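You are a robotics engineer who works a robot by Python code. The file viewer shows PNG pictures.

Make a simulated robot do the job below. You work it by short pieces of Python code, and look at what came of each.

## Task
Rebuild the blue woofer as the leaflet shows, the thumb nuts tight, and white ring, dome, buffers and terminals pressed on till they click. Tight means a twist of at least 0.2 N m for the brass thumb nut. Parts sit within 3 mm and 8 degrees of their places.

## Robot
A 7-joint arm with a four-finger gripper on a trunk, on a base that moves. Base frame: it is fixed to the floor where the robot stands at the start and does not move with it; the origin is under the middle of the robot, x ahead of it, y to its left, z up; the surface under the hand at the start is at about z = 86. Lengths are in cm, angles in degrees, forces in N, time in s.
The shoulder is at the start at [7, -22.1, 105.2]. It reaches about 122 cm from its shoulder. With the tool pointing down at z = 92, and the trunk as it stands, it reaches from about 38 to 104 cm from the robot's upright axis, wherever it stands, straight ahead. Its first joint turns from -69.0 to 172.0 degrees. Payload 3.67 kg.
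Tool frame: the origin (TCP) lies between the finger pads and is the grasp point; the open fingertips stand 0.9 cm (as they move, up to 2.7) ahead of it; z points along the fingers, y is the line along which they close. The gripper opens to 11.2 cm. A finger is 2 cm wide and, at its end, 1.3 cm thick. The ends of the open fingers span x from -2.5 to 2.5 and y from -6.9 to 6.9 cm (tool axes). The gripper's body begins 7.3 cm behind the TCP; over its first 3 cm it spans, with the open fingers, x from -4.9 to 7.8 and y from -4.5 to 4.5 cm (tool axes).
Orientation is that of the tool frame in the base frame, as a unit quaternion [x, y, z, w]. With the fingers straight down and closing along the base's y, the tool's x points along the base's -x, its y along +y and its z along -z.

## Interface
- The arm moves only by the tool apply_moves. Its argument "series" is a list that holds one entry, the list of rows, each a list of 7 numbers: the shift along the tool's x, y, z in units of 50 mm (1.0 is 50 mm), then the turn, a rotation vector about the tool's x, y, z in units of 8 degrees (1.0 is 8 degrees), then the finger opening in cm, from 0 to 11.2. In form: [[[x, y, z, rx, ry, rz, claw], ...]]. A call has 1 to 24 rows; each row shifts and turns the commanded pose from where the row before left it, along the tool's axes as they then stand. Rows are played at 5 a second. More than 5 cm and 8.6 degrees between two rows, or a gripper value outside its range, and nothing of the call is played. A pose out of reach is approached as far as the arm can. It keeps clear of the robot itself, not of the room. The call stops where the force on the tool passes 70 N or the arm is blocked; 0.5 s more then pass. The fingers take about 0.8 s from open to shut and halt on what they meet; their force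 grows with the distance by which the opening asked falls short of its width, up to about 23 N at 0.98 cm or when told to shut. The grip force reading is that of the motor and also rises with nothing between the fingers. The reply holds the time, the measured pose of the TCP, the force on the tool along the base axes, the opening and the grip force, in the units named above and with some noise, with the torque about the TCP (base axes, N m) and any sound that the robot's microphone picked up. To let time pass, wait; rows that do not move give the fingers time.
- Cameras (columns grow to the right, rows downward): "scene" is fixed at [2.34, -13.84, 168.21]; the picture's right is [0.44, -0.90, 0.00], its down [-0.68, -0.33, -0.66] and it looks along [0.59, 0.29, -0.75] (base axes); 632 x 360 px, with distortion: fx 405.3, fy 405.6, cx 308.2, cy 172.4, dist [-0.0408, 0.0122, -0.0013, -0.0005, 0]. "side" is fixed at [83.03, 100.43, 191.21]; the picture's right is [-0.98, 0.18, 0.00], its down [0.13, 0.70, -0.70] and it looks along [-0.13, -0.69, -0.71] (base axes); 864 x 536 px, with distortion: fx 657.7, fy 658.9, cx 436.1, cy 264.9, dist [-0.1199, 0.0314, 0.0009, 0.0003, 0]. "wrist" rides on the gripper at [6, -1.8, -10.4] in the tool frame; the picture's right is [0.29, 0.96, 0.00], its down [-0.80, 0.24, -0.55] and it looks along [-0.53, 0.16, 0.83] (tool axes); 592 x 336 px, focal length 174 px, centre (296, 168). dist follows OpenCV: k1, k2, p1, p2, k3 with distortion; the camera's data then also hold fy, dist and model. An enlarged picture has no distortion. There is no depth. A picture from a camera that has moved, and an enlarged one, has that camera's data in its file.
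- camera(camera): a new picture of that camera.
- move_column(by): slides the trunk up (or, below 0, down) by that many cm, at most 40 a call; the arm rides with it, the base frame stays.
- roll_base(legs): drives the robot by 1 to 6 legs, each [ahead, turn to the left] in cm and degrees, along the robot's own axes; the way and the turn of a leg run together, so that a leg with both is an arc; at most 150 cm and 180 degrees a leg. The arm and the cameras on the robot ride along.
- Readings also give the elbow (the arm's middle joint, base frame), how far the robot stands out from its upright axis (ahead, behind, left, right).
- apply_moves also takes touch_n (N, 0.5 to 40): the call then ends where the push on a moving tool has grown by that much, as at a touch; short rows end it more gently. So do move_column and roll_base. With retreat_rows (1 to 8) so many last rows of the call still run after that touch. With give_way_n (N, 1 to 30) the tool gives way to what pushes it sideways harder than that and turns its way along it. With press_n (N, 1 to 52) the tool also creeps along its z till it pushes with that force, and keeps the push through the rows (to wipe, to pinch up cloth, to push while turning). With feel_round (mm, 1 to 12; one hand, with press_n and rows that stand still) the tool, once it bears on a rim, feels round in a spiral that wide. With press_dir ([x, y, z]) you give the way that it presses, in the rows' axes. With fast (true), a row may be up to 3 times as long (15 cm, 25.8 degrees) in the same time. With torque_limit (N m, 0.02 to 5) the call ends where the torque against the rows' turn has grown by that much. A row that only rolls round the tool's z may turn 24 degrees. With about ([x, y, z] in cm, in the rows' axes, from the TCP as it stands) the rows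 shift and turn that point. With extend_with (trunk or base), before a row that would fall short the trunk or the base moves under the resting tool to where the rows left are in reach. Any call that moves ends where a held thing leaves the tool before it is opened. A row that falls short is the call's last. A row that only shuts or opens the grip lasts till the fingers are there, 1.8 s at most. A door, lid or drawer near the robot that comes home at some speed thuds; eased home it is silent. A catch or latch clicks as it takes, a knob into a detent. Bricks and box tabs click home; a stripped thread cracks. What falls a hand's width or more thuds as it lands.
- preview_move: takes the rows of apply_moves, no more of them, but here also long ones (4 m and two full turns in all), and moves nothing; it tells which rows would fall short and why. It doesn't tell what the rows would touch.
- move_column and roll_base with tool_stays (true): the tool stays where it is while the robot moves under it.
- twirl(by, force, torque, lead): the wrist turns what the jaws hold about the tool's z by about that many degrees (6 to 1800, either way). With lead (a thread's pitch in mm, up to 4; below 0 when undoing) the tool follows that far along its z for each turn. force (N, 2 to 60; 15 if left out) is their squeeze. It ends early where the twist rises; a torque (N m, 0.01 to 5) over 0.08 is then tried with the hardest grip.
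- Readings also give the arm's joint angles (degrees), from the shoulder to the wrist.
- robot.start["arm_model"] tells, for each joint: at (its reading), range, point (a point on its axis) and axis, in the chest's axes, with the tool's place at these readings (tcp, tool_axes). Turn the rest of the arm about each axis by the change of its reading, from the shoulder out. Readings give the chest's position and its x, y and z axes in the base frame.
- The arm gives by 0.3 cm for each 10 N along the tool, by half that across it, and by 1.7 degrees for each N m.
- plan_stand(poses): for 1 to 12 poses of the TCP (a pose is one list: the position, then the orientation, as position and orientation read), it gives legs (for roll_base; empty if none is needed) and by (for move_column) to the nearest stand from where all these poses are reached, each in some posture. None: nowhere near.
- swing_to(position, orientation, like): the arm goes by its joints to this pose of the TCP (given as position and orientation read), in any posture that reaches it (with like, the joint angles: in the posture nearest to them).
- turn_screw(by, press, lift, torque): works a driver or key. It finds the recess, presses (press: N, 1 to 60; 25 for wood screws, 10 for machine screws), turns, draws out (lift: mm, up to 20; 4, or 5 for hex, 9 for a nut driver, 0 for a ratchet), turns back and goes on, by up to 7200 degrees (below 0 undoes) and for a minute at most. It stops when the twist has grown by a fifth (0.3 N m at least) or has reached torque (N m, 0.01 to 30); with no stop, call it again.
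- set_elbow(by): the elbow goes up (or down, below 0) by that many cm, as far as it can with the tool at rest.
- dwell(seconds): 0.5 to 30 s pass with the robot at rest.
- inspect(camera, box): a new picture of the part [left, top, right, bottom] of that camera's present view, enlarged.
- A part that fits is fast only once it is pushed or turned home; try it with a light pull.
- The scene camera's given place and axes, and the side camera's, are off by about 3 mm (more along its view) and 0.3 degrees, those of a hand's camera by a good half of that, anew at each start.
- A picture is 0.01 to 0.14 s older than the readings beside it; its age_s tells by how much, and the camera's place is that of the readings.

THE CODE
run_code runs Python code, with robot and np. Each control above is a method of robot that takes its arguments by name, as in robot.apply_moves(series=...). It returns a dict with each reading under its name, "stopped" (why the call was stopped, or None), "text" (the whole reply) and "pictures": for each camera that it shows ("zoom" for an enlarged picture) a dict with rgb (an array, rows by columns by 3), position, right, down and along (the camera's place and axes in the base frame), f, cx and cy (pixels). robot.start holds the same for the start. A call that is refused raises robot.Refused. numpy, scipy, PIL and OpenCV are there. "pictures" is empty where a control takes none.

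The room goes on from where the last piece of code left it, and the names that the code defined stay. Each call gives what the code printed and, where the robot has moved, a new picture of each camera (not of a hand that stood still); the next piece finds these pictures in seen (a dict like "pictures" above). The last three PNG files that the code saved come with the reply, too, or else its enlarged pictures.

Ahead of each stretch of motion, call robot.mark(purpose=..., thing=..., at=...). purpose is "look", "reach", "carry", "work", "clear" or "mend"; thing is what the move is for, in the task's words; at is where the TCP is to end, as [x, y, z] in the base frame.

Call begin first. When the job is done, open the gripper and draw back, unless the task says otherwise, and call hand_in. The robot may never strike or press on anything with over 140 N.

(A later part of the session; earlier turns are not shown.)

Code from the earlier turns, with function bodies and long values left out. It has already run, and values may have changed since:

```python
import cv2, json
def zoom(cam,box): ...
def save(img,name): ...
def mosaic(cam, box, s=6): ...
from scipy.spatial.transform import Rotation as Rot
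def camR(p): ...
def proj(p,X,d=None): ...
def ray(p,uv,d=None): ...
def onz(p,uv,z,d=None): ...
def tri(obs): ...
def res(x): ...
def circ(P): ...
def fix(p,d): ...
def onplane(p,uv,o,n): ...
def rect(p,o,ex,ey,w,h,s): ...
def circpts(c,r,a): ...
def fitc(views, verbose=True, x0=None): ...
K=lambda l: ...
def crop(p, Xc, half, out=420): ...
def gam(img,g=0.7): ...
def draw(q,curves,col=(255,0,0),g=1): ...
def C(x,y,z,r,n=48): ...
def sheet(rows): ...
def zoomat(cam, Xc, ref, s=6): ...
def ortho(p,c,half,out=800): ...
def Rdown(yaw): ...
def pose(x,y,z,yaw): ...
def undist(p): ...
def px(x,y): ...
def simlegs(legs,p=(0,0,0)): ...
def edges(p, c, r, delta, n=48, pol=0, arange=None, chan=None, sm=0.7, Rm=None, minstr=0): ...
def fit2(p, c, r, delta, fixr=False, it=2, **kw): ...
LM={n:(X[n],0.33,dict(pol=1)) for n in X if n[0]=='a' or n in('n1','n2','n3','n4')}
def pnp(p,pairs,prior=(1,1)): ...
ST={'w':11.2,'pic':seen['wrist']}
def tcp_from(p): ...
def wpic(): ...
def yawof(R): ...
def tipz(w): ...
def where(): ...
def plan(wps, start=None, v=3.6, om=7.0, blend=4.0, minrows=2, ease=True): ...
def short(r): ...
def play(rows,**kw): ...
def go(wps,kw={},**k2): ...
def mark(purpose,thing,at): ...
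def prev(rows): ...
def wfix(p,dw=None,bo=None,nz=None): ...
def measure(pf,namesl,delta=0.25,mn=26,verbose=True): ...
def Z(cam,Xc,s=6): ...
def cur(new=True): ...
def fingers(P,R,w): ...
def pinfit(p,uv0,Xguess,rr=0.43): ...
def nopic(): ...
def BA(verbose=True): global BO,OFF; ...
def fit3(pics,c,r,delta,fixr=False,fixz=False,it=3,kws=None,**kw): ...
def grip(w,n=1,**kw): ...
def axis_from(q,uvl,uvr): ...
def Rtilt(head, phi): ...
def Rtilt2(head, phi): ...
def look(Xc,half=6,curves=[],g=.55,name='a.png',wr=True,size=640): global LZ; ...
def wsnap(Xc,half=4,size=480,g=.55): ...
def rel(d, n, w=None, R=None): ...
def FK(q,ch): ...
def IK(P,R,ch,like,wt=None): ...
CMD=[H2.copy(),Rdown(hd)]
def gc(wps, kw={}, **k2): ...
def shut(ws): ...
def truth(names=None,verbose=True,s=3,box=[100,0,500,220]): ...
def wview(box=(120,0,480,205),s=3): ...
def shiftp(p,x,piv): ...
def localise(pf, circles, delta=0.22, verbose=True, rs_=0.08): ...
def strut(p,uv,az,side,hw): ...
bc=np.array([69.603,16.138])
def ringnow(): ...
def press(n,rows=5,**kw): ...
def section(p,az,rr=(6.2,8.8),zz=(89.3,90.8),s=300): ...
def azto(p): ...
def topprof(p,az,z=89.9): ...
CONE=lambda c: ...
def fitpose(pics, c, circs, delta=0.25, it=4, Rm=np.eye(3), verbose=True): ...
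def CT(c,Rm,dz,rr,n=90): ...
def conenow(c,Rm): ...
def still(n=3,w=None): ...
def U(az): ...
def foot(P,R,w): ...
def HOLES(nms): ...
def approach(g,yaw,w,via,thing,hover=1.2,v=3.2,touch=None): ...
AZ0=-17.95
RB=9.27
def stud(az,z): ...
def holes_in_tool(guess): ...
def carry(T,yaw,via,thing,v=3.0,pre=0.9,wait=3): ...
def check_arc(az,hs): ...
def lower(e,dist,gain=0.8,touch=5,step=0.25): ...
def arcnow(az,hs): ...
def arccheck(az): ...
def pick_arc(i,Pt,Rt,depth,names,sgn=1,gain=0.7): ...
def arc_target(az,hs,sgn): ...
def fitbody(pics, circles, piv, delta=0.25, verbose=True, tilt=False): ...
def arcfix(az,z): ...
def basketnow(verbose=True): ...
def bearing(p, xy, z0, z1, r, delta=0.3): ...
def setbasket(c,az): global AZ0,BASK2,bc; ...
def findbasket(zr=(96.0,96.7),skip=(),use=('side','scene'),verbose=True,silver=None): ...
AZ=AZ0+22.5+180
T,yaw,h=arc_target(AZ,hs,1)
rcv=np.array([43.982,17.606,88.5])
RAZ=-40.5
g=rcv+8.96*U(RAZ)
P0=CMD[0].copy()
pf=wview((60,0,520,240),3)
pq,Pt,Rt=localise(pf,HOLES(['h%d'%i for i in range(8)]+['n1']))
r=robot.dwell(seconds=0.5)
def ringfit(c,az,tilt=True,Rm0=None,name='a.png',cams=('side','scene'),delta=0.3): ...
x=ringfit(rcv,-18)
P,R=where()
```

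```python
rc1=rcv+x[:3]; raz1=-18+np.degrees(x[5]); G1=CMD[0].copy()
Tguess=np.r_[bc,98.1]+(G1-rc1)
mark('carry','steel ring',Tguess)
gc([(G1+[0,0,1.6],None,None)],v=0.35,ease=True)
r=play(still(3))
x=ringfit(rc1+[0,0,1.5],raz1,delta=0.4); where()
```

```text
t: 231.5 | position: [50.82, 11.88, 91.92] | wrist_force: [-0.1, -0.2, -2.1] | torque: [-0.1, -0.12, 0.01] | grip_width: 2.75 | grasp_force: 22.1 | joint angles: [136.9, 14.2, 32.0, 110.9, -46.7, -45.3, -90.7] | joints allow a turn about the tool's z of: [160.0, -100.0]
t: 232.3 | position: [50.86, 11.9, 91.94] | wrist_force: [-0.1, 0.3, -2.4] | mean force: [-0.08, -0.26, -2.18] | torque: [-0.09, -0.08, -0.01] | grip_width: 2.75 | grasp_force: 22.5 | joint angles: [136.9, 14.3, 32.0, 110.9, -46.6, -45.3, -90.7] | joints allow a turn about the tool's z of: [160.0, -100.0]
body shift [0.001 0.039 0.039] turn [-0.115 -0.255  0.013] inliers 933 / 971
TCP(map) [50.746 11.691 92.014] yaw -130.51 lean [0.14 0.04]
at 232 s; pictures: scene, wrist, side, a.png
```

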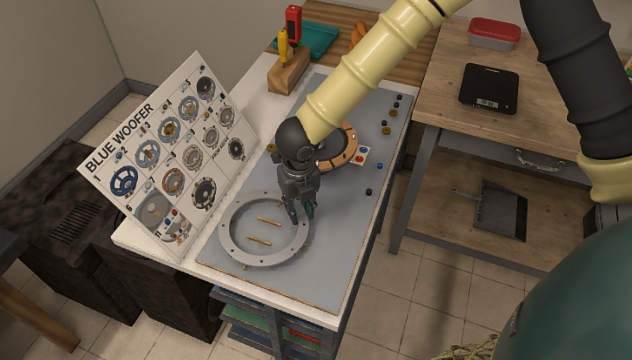

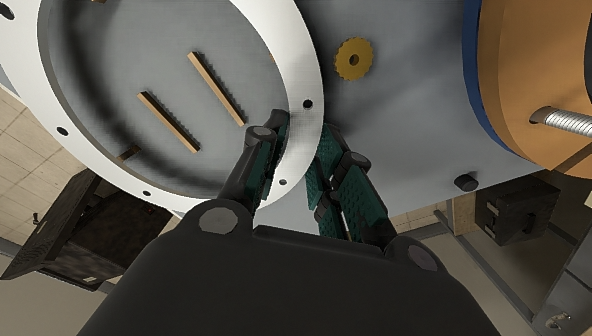

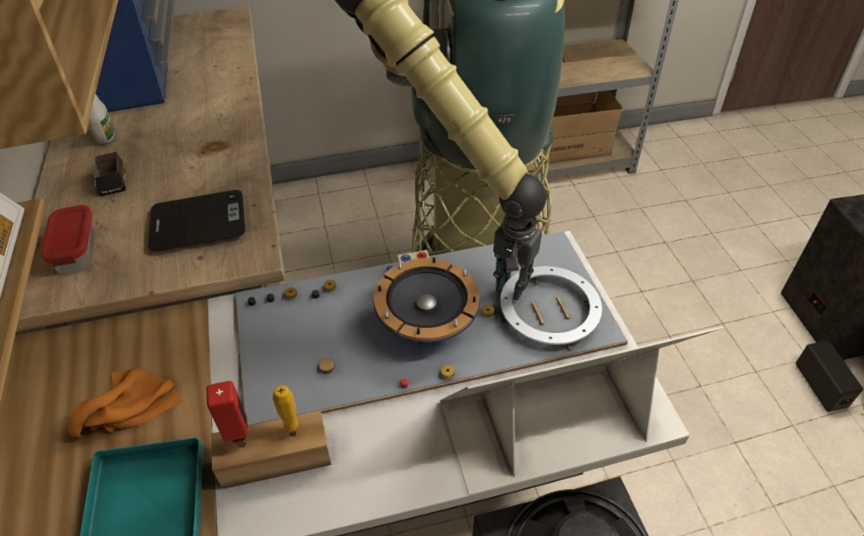

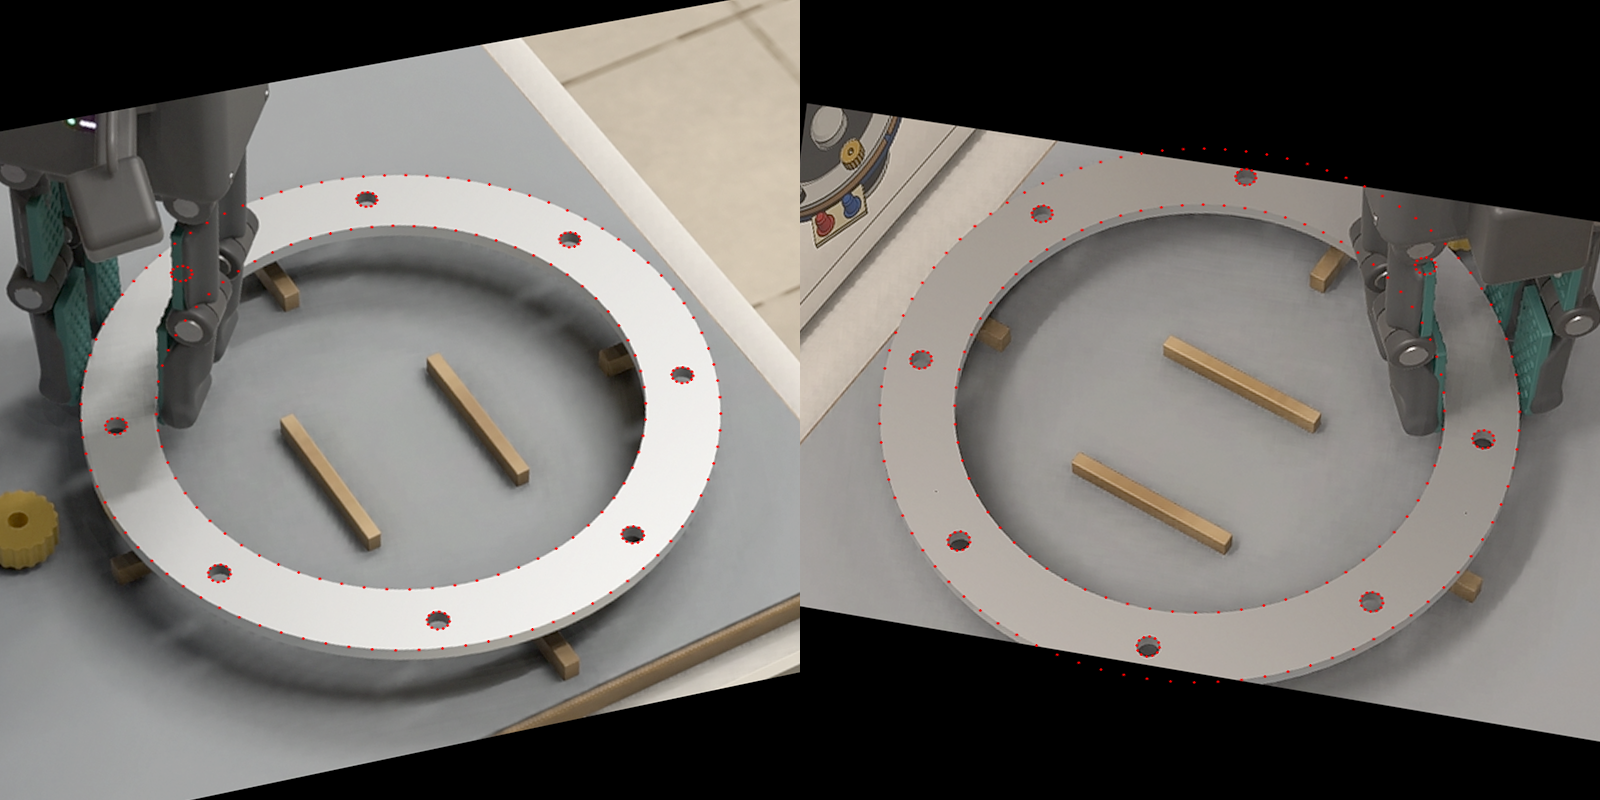

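```python
rc2=rc1+[0,0,1.5]+x[:3]; raz2=raz1+np.degrees(x[5])
dR=Rot.from_euler('z',AZ0-raz2,degrees=True)*Rot.from_rotvec([-x[3],-x[4],0])
ZH=97.37+0.35+0.4
T=np.r_[bc,ZH]+dR.apply(CMD[0]-rc2); RT=dR*CMD[1]
P0=CMD[0].copy(); print(T)
r=carry(T,RT,[(np.r_[P0[:2]+[0.3,-0.1],102.3],None,None),(np.r_[T[:2],102.4],RT,None)],'steel ring',v=2.2,pre=0.8)
x=ringfit(np.r_[bc,ZH],AZ0,delta=0.35); where()
```

```text
[ 76.171  10.253 100.214]
t: 236.7 | position: [76.12, 10.08, 100.95] | wrist_force: [0.2, 0.8, -2.6] | torque: [-0.09, -0.11, 0.0] | grip_width: 2.75 | grasp_force: 22.6 | joint angles: [149.6, 37.8, 21.2, 110.9, -51.5, -59.8, -108.7] | joints allow a turn about the tool's z of: [250.0, -70.0]
t: 238.2 | position: [76.23, 10.27, 100.27] | wrist_force: [-0.3, 0.7, -1.9] | mean force: [-0.19, 0.31, -1.41] | torque: [-0.09, -0.12, -0.01] | grip_width: 2.75 | grasp_force: 22.1 | joint angles: [149.0, 37.7, 20.9, 110.9, -51.9, -58.9, -108.6] | joints allow a turn about the tool's z of: [250.0, -70.0]
body shift [-0.096 -0.078  0.067] turn [-0.265 -0.309  0.314] inliers 1024 / 1103
TCP(map) [ 76.069  10.225 100.101] yaw -131.57 lean [-0.1   0.09]
at 238 s; pictures: scene, wrist, side, a.png
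```

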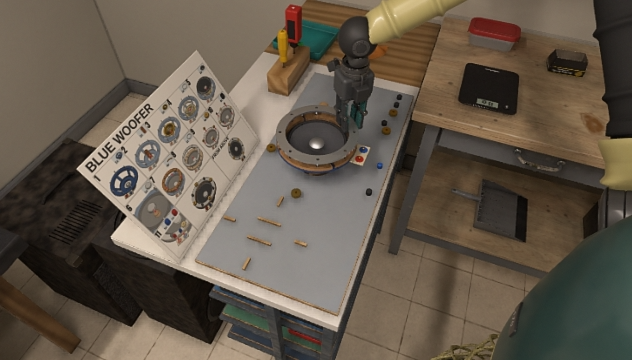

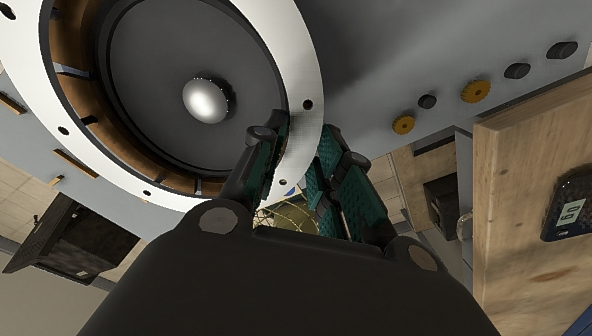

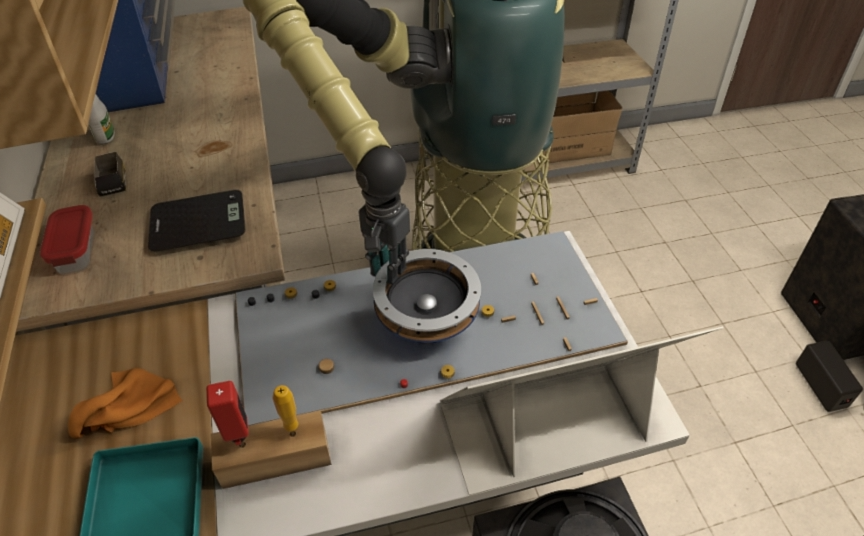

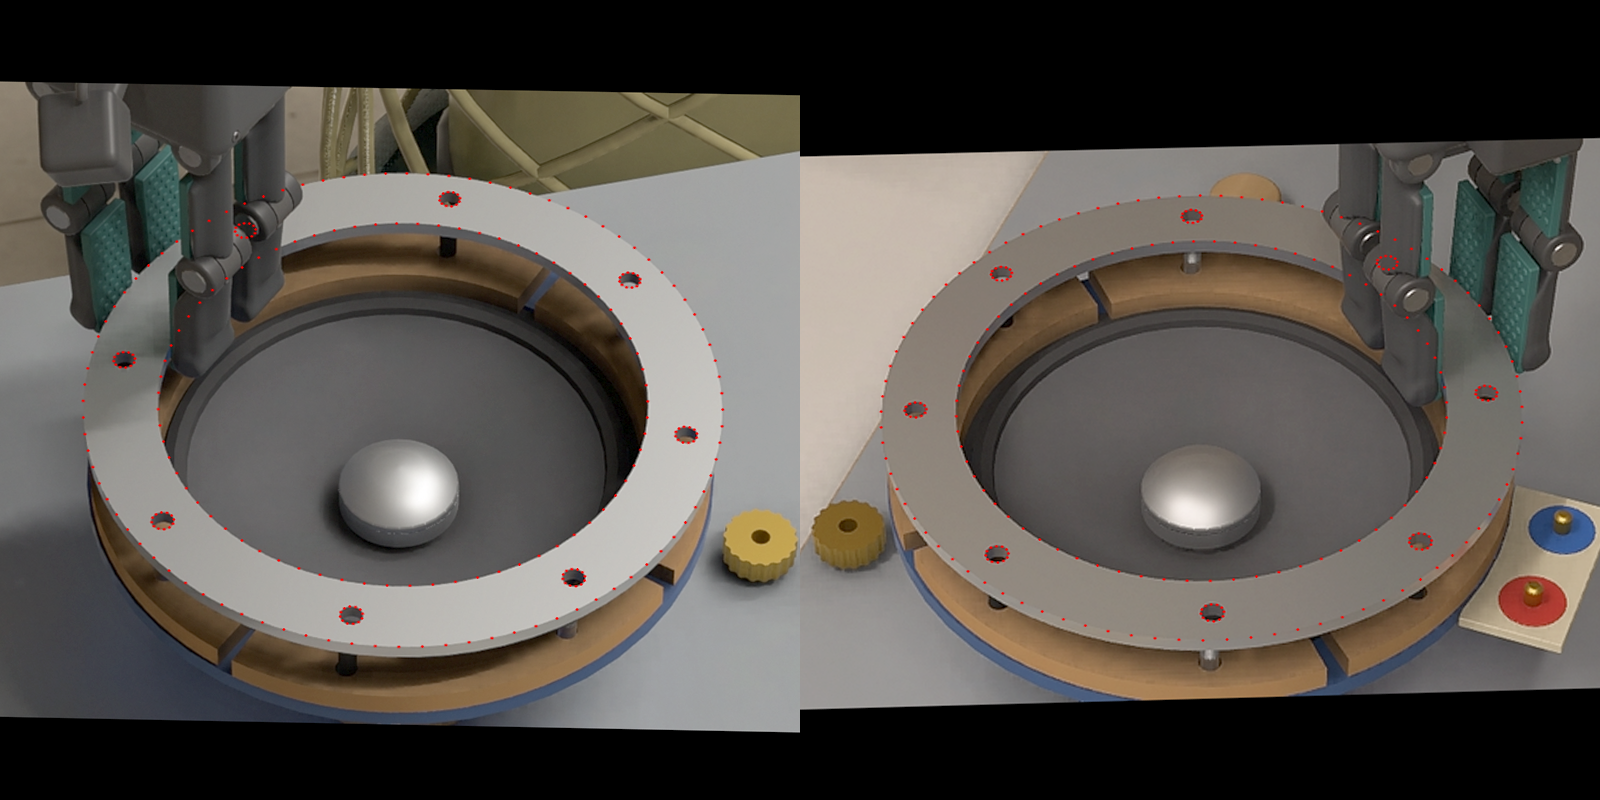

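```python
def fixbody(x,piv,gain,dz,nst=1):
    dR=Rot.from_rotvec(-gain*x[3:]); c=np.array(piv)+x[:3]
    P=c+dR.apply(CMD[0]-c)+[-gain*x[0],-gain*x[1],dz]; R=dR*CMD[1]
    rows=plan([(P,R,None)],start=tuple(CMD),minrows=1,ease=False); CMD[0]=P; CMD[1]=R
    return rows+still(nst)
mark('carry','steel ring',T-[0,0,1.94])
r=play(fixbody(x,np.r_[bc,ZH],0.75,-0.22))
x=ringfit(np.r_[bc,ZH-0.17],AZ0,delta=0.25)
```

```text
t: 238.7 | position: [76.23, 10.25, 99.76] | wrist_force: [-0.7, 0.1, -1.7] | torque: [-0.09, -0.12, -0.01] | grip_width: 2.75 | grasp_force: 22.0 | joint angles: [148.8, 37.9, 20.8, 111.0, -51.8, -58.5, -108.3] | joints allow a turn about the tool's z of: [250.0, -70.0]
body shift [-0.051 -0.044 -0.044] turn [-0.227  0.185 -0.184] inliers 1009 / 1095
at 239 s; pictures: scene, wrist, side, a.png
```

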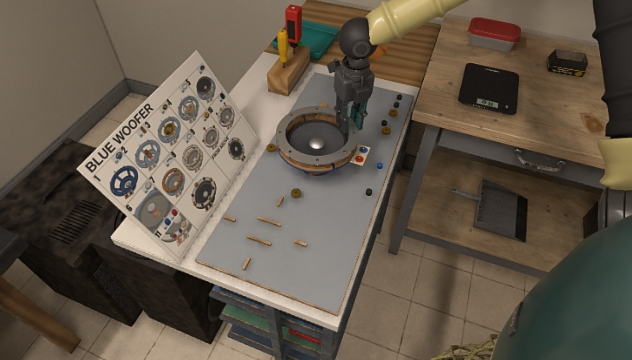

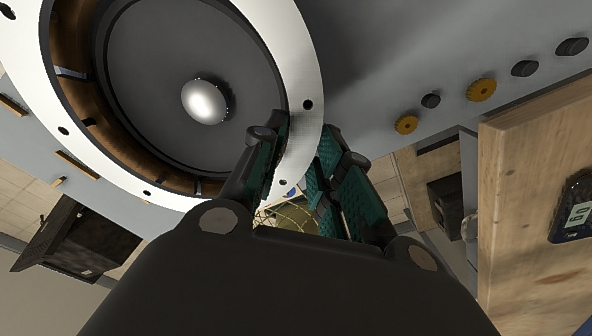

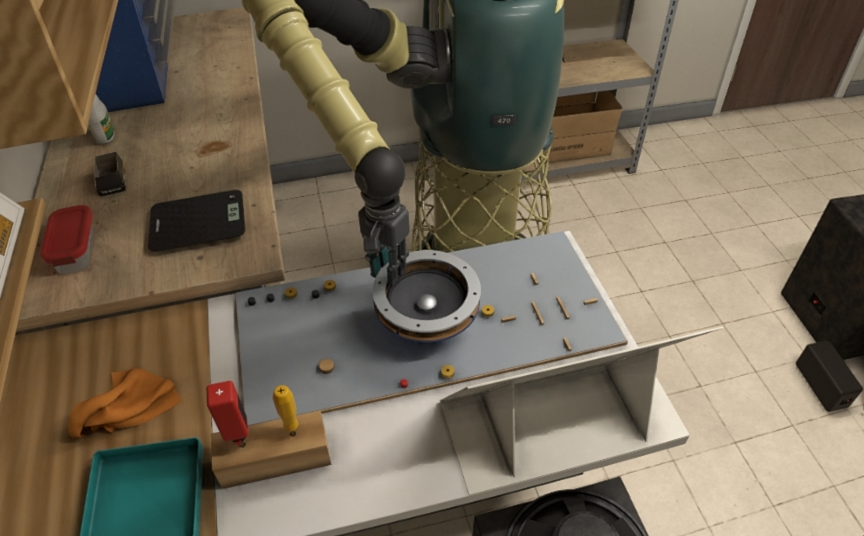

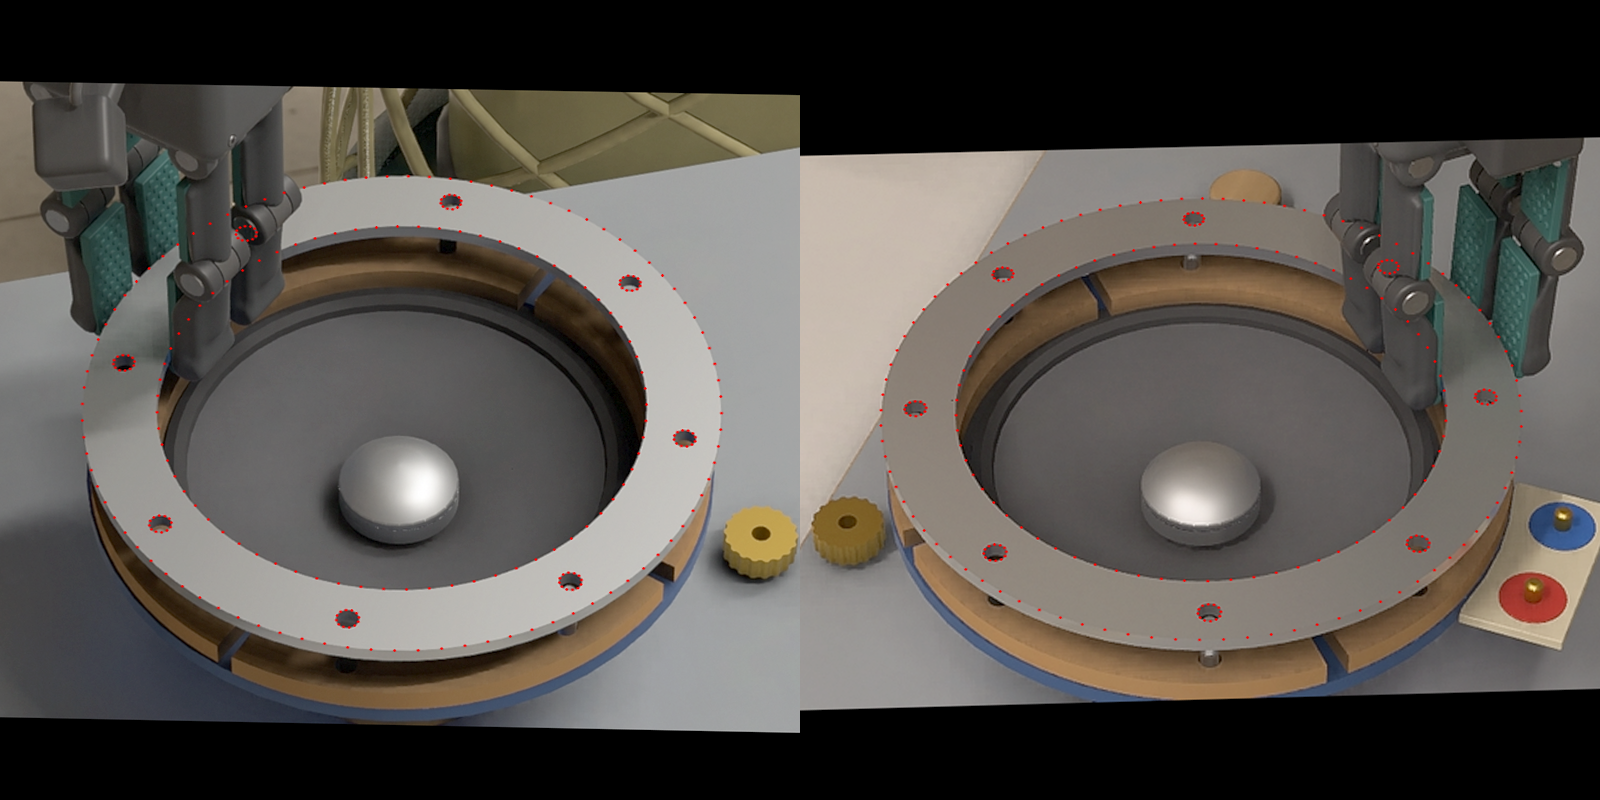

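```python
rows=fixbody(x,np.r_[bc,ZH-0.17],0.6,-0.04,nst=0)+rel([0,0,-1.62],9,R=CMD[1])
r=play(rows,touch_n=3)
print(r['text'][:300] if r['stopped'] else '')
P,R=where()
x=ringfit(np.r_[bc,P[2]-2.0],AZ0,delta=0.3)
```

```text
t: 241.2 | position: [76.22, 10.37, 98.49] | wrist_force: [0.8, 0.7, -0.9] | torque: [-0.08, -0.14, 0.04] | grip_width: 2.75 | grasp_force: 22.0 | joint angles: [148.0, 37.5, 20.3, 111.5, -52.9, -56.7, -107.6] | joints allow a turn about the tool's z of: [260.0, -70.0] | stopped in row 10: the force on the tool changed by as much as was asked; the commanded pose now lies on the row's line, as far along as the tool got
t: 241.2
position: [76.22, 10.37, 98.49]
orientation: [0.914, 0.407, 0.001, -0.005]
wrist_force: [0.8, 0.7, -0.9]
torque: [-0.08, -0.14, 0.04]
grip_width: 2.75
grasp_force: 22.0
joint angles: [148.0, 37.5, 20.3, 111.5, -52.9, -56.7, -107.6]
elbow: [94.52, -26.99, 144.8]
joints allow a turn about the
TCP(map) [76.123 10.223 98.513] yaw -131.96 lean [-0.08  0.47]
body shift [-0.059  0.056  0.044] turn [ 0.227 -0.292 -0.117] inliers 781 / 886
at 241 s; pictures: scene, wrist, side, a.png
```

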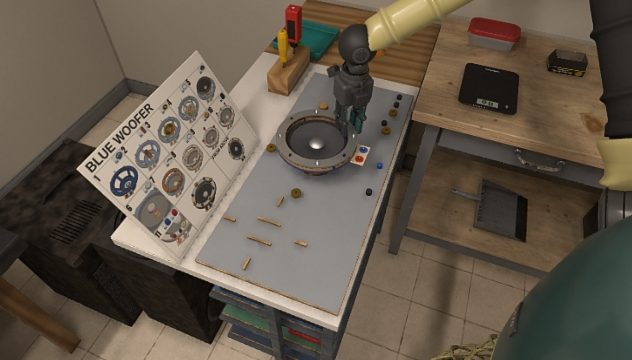

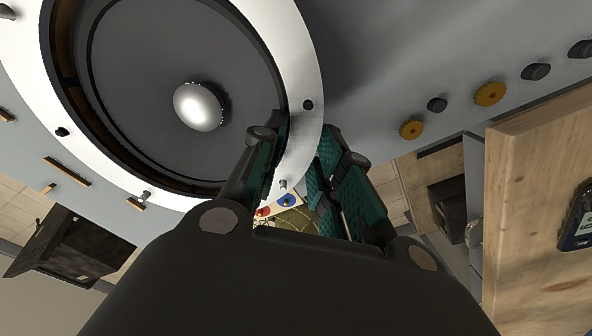

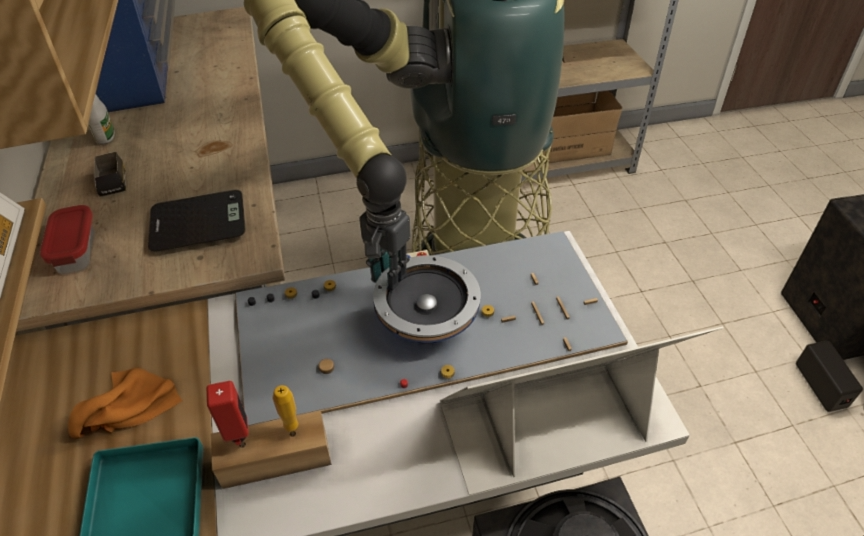

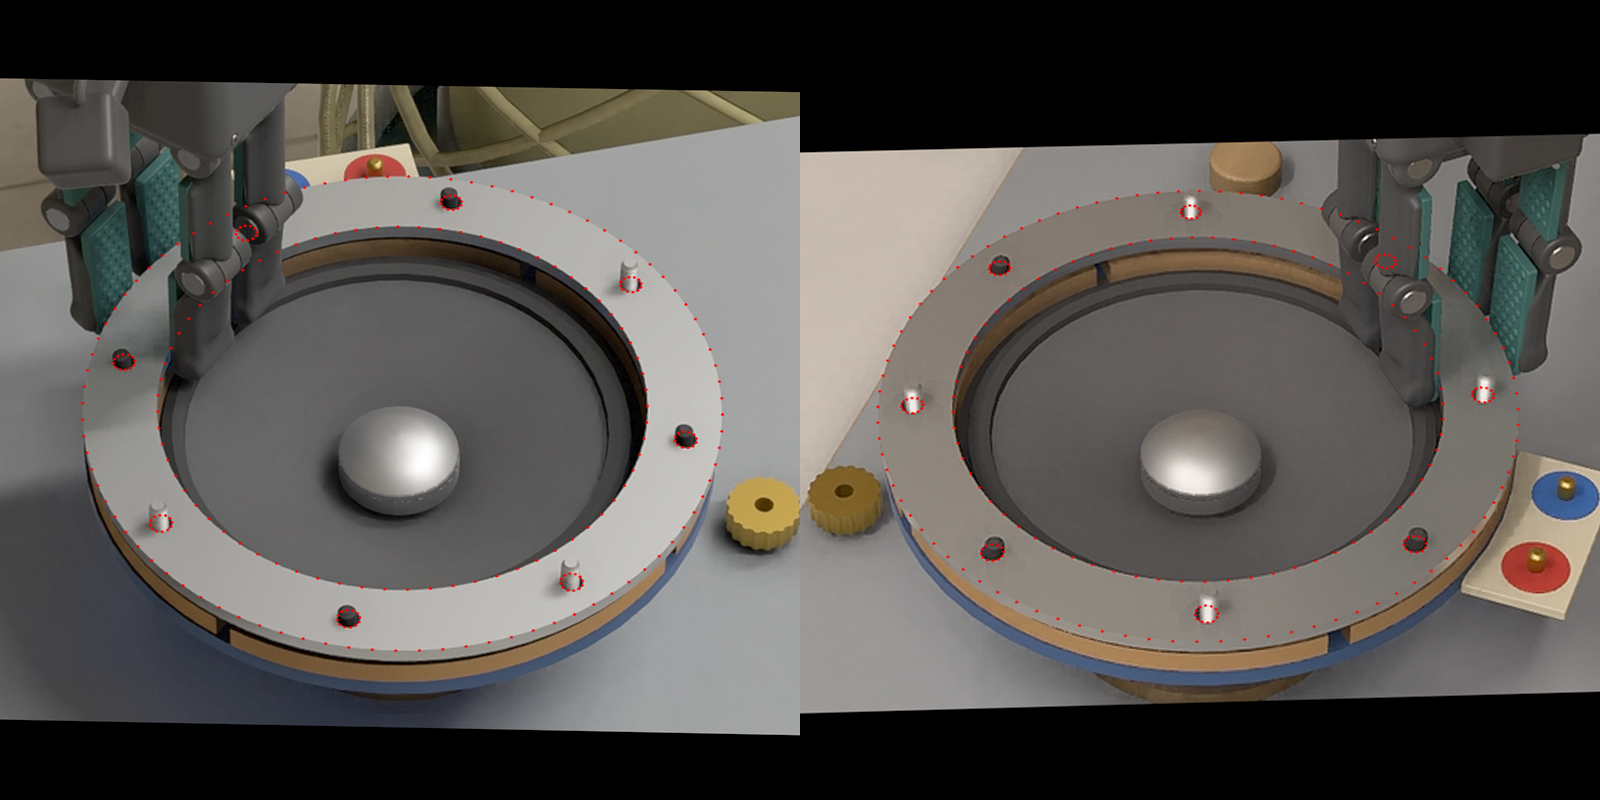

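```python
r=play(rel([0.02,-0.03,-0.34],2,R=CMD[1])+still(1),touch_n=5)
P,R=where()
x=ringfit(np.r_[bc,96.22],AZ0,delta=0.3)
```

```text
t: 242.0 | position: [76.25, 10.2, 98.42] | wrist_force: [0.0, 1.1, 2.7] | torque: [-0.12, -0.12, 0.0] | grip_width: 2.75 | grasp_force: 22.4 | joint angles: [148.0, 37.5, 20.2, 111.6, -53.0, -56.6, -107.5] | joints allow a turn about the tool's z of: [260.0, -70.0]
TCP(map) [76.177 10.184 98.566] yaw -131.97 lean [-0.05  0.53]
body shift [-0.054 -0.007  0.308] turn [ 0.247 -0.301 -0.127] inliers 782 / 900
at 242 s; pictures: scene, wrist, side, a.png
```

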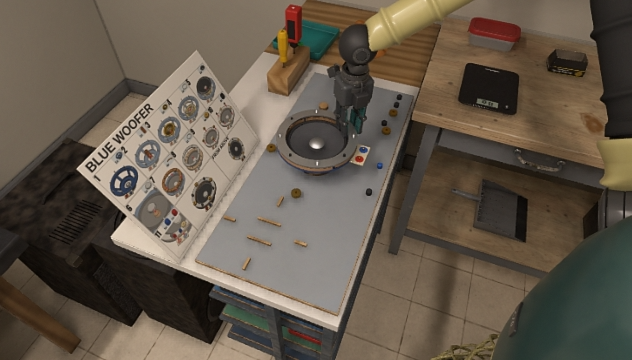

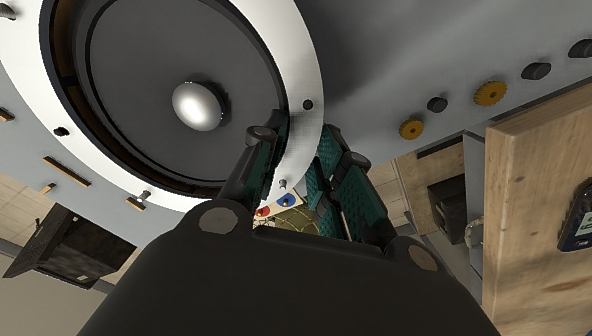

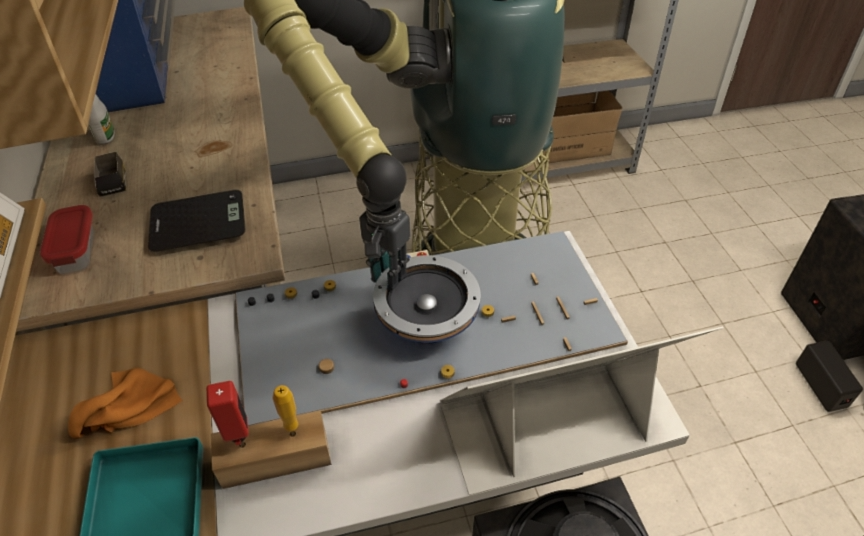

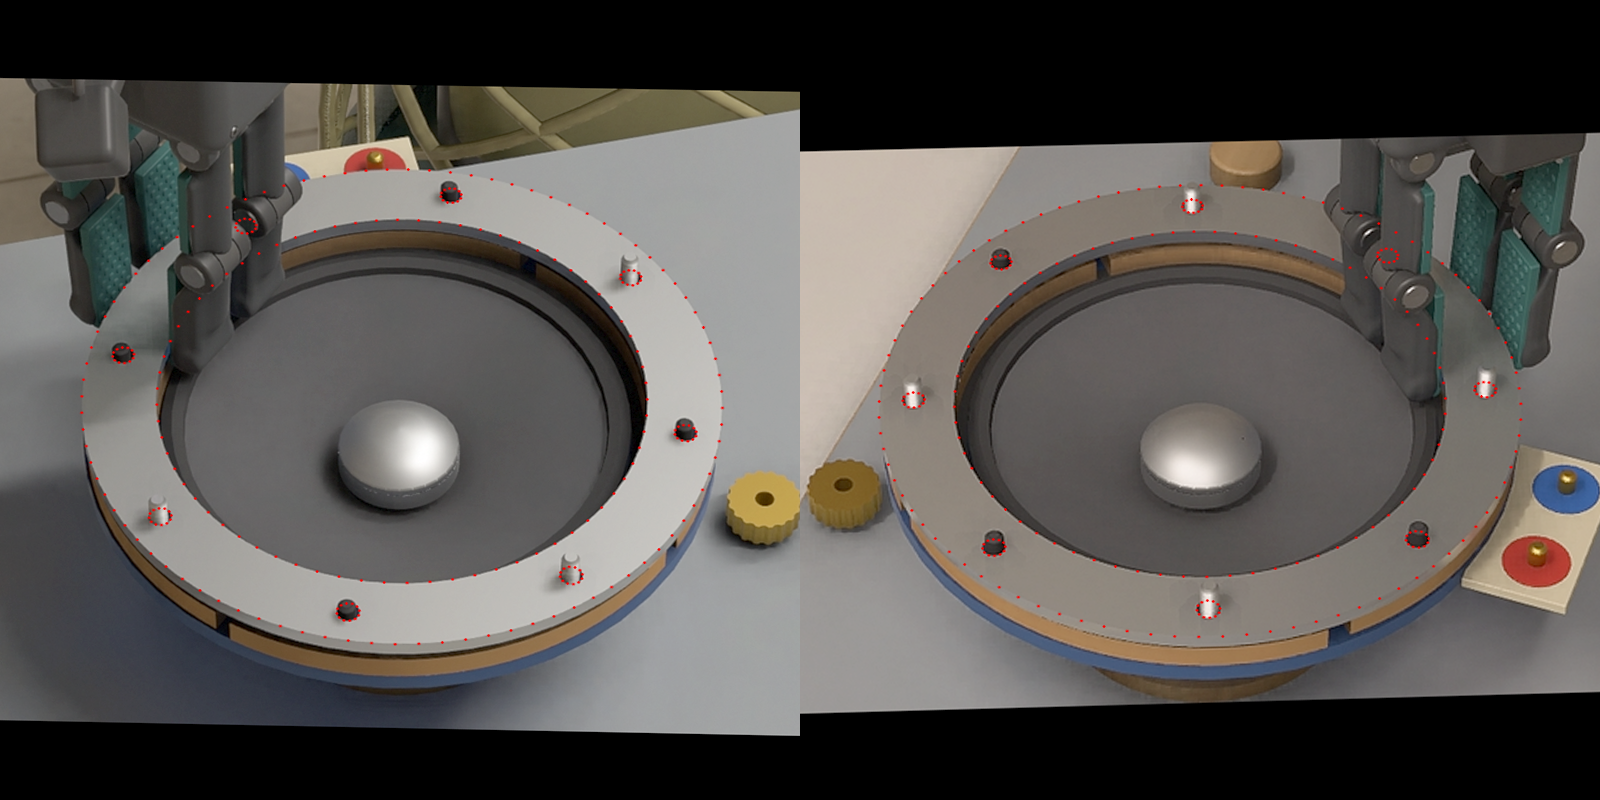

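```python
CMD[0]=np.array([76.2,10.2,98.3])
mark('clear','steel ring',CMD[0]+[0,0,3])
play(rel([0,0,0.15],1,w=2.4,R=CMD[1])); shut([3.3]); CMD[0]=CMD[0]+[0,0,0.15]
gc([(CMD[0]+[0,0,3.0],None,3.5)],v=1.2,ease=True)
x=ringfit(np.r_[bc,96.18],AZ0,delta=0.3)
findbasket(zr=(96.35,96.75),silver=(96.4,97.1))
ims=[]
for n in('n1','n2','n3','n4'):
    c=LM[n][0]; ps=[Z('side',c),Z('scene',c)]
    o=fit3(ps,c,0.33,0.15,n=40,pol=1); print(n,c,o)
    ims.append(np.vstack([draw(crop(p,c-[0,0,.5],2.5,380),[C(*o[0][:3],o[0][3],12),C(*o[0][:3],1.3,24)],g=.7) for p in ps]))
save(np.hstack(ims),'b.png')
```

```text
t: 242.7 | position: [76.26, 10.16, 98.38] | wrist_force: [0.6, 1.0, 1.4] | torque: [-0.11, -0.11, 0.02] | grip_width: 2.81 | grasp_force: 7.5 | joint angles: [148.0, 37.6, 20.2, 111.6, -52.8, -56.6, -107.7] | joints allow a turn about the tool's z of: [260.0, -70.0]
t: 243.5 | position: [76.27, 10.27, 98.36] | wrist_force: [-1.1, 0.2, 0.0] | mean force: [0.32, 0.17, 0.59] | torque: [0.02, -0.02, 0.01] | grip_width: 3.29 | grasp_force: 0.0 | joint angles: [148.0, 37.7, 20.2, 111.6, -52.8, -56.6, -107.8] | joints allow a turn about the tool's z of: [260.0, -70.0]
t: 245.1 | position: [76.31, 10.24, 101.17] | wrist_force: [0.3, -1.0, 0.3] | torque: [-0.05, 0.02, 0.01] | grip_width: 3.47 | grasp_force: 0.1 | joint angles: [150.0, 37.7, 20.8, 110.6, -50.9, -59.6, -109.0] | joints allow a turn about the tool's z of: [250.0, -70.0]
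body shift [-0.053 -0.051  0.092] turn [-0.01   0.026 -0.095] inliers 776 / 944
basket [69.589 16.215] az -19.22 n 24 inl 23 med 0.011
n1 [56.851 15.801 88.5  ] (array([56.854, 15.807, 88.502,  0.326]), 0.001, 82)
n2 [67.835 29.114 88.501] (array([67.839, 29.118, 88.5  ,  0.326]), 0.002, 82)
n3 [88.369  2.824 88.501] (array([88.365,  2.822, 88.493,  0.323]), 0.002, 82)
n4 [96.718  3.488 88.502] (array([96.718,  3.489, 88.511,  0.324]), 0.003, 82)
at 245 s; pictures: scene, wrist, side, a.png, b.png
```

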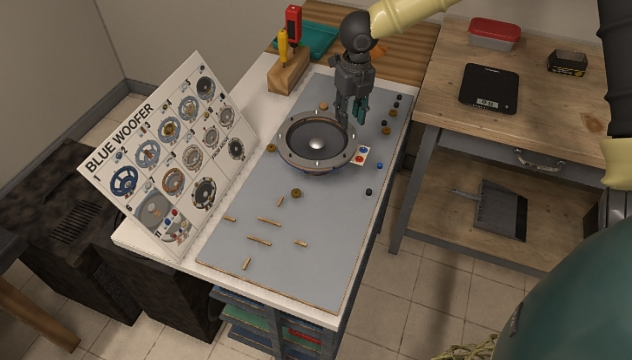

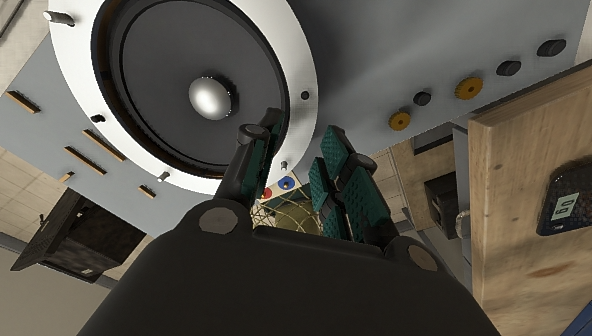

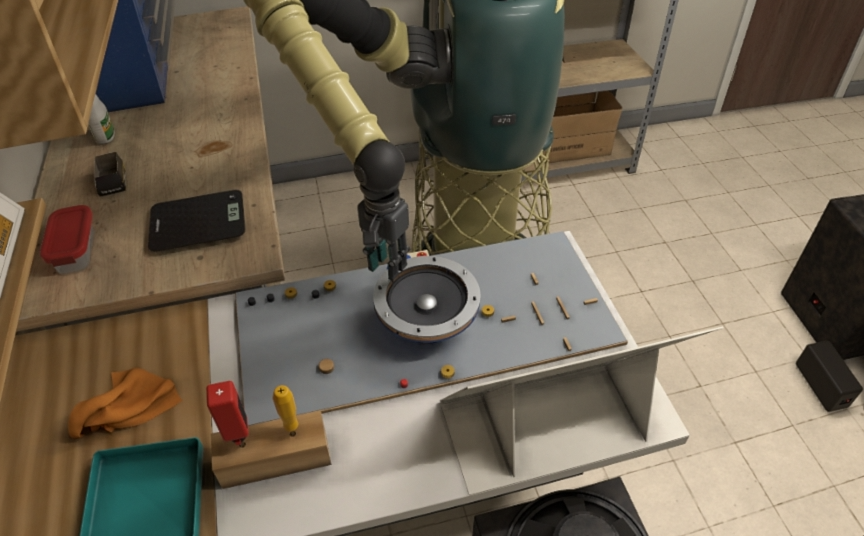

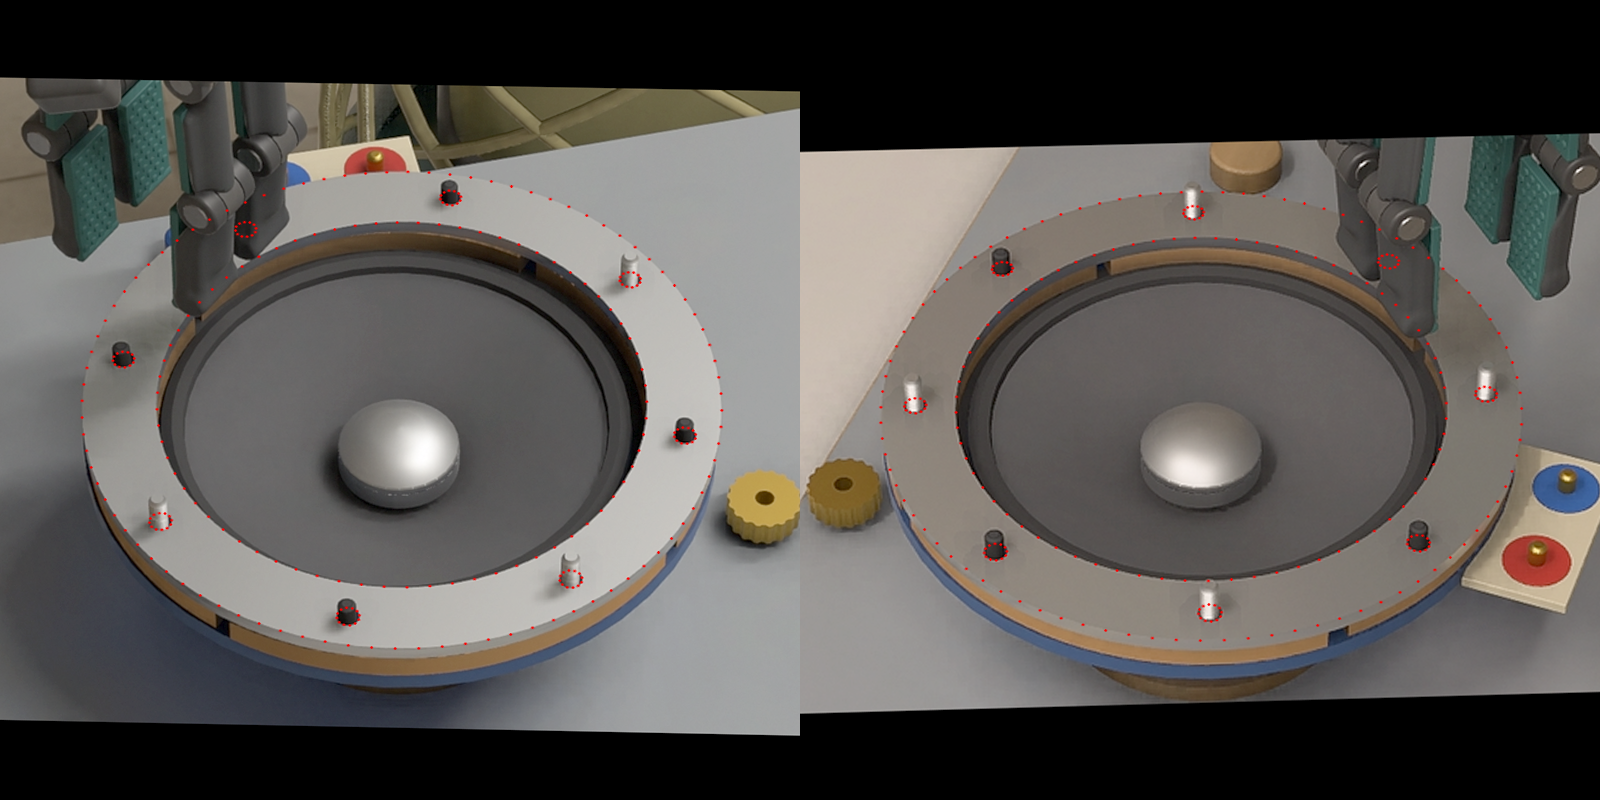

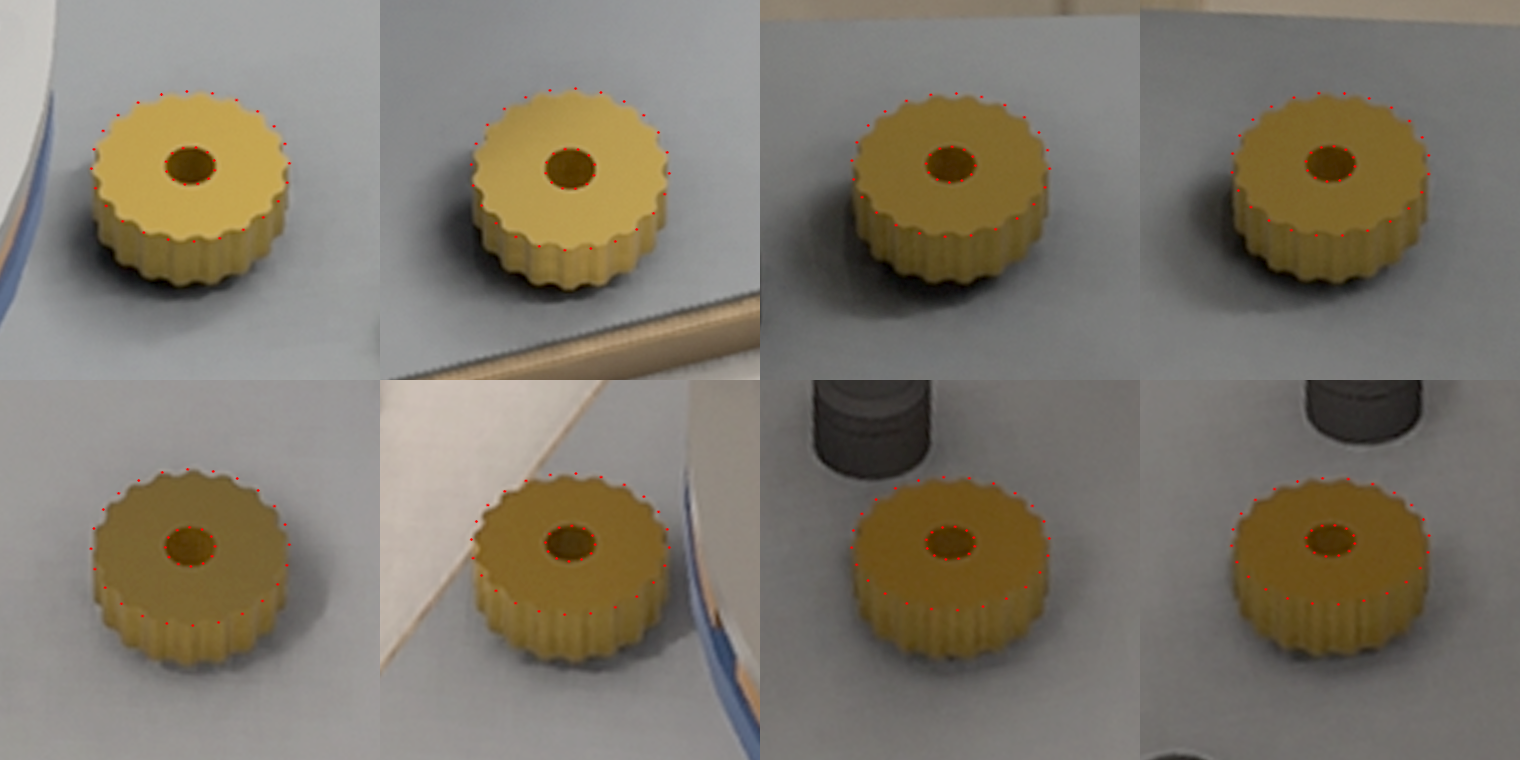

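```python
def zz(cam,box): return robot.inspect(camera=cam,box=box)['pictures']['zoom']['rgb']
a=zz('scene',[110,175,215,250]); b=zz('scene',[160,140,265,215]); c=zz('scene',[165,100,270,175])
print(a.shape)
save(cv2.resize(gam(a,.8),None,fx=2,fy=2,interpolation=cv2.INTER_CUBIC),'a.png'); save(cv2.resize(gam(b,.8),None,fx=2,fy=2,interpolation=cv2.INTER_CUBIC),'b.png'); save(cv2.resize(gam(c,.8),None,fx=2,fy=2,interpolation=cv2.INTER_CUBIC),'c.png')
```

```text
(357, 632, 3)
at 245 s; pictures: a.png, b.png, c.png
```

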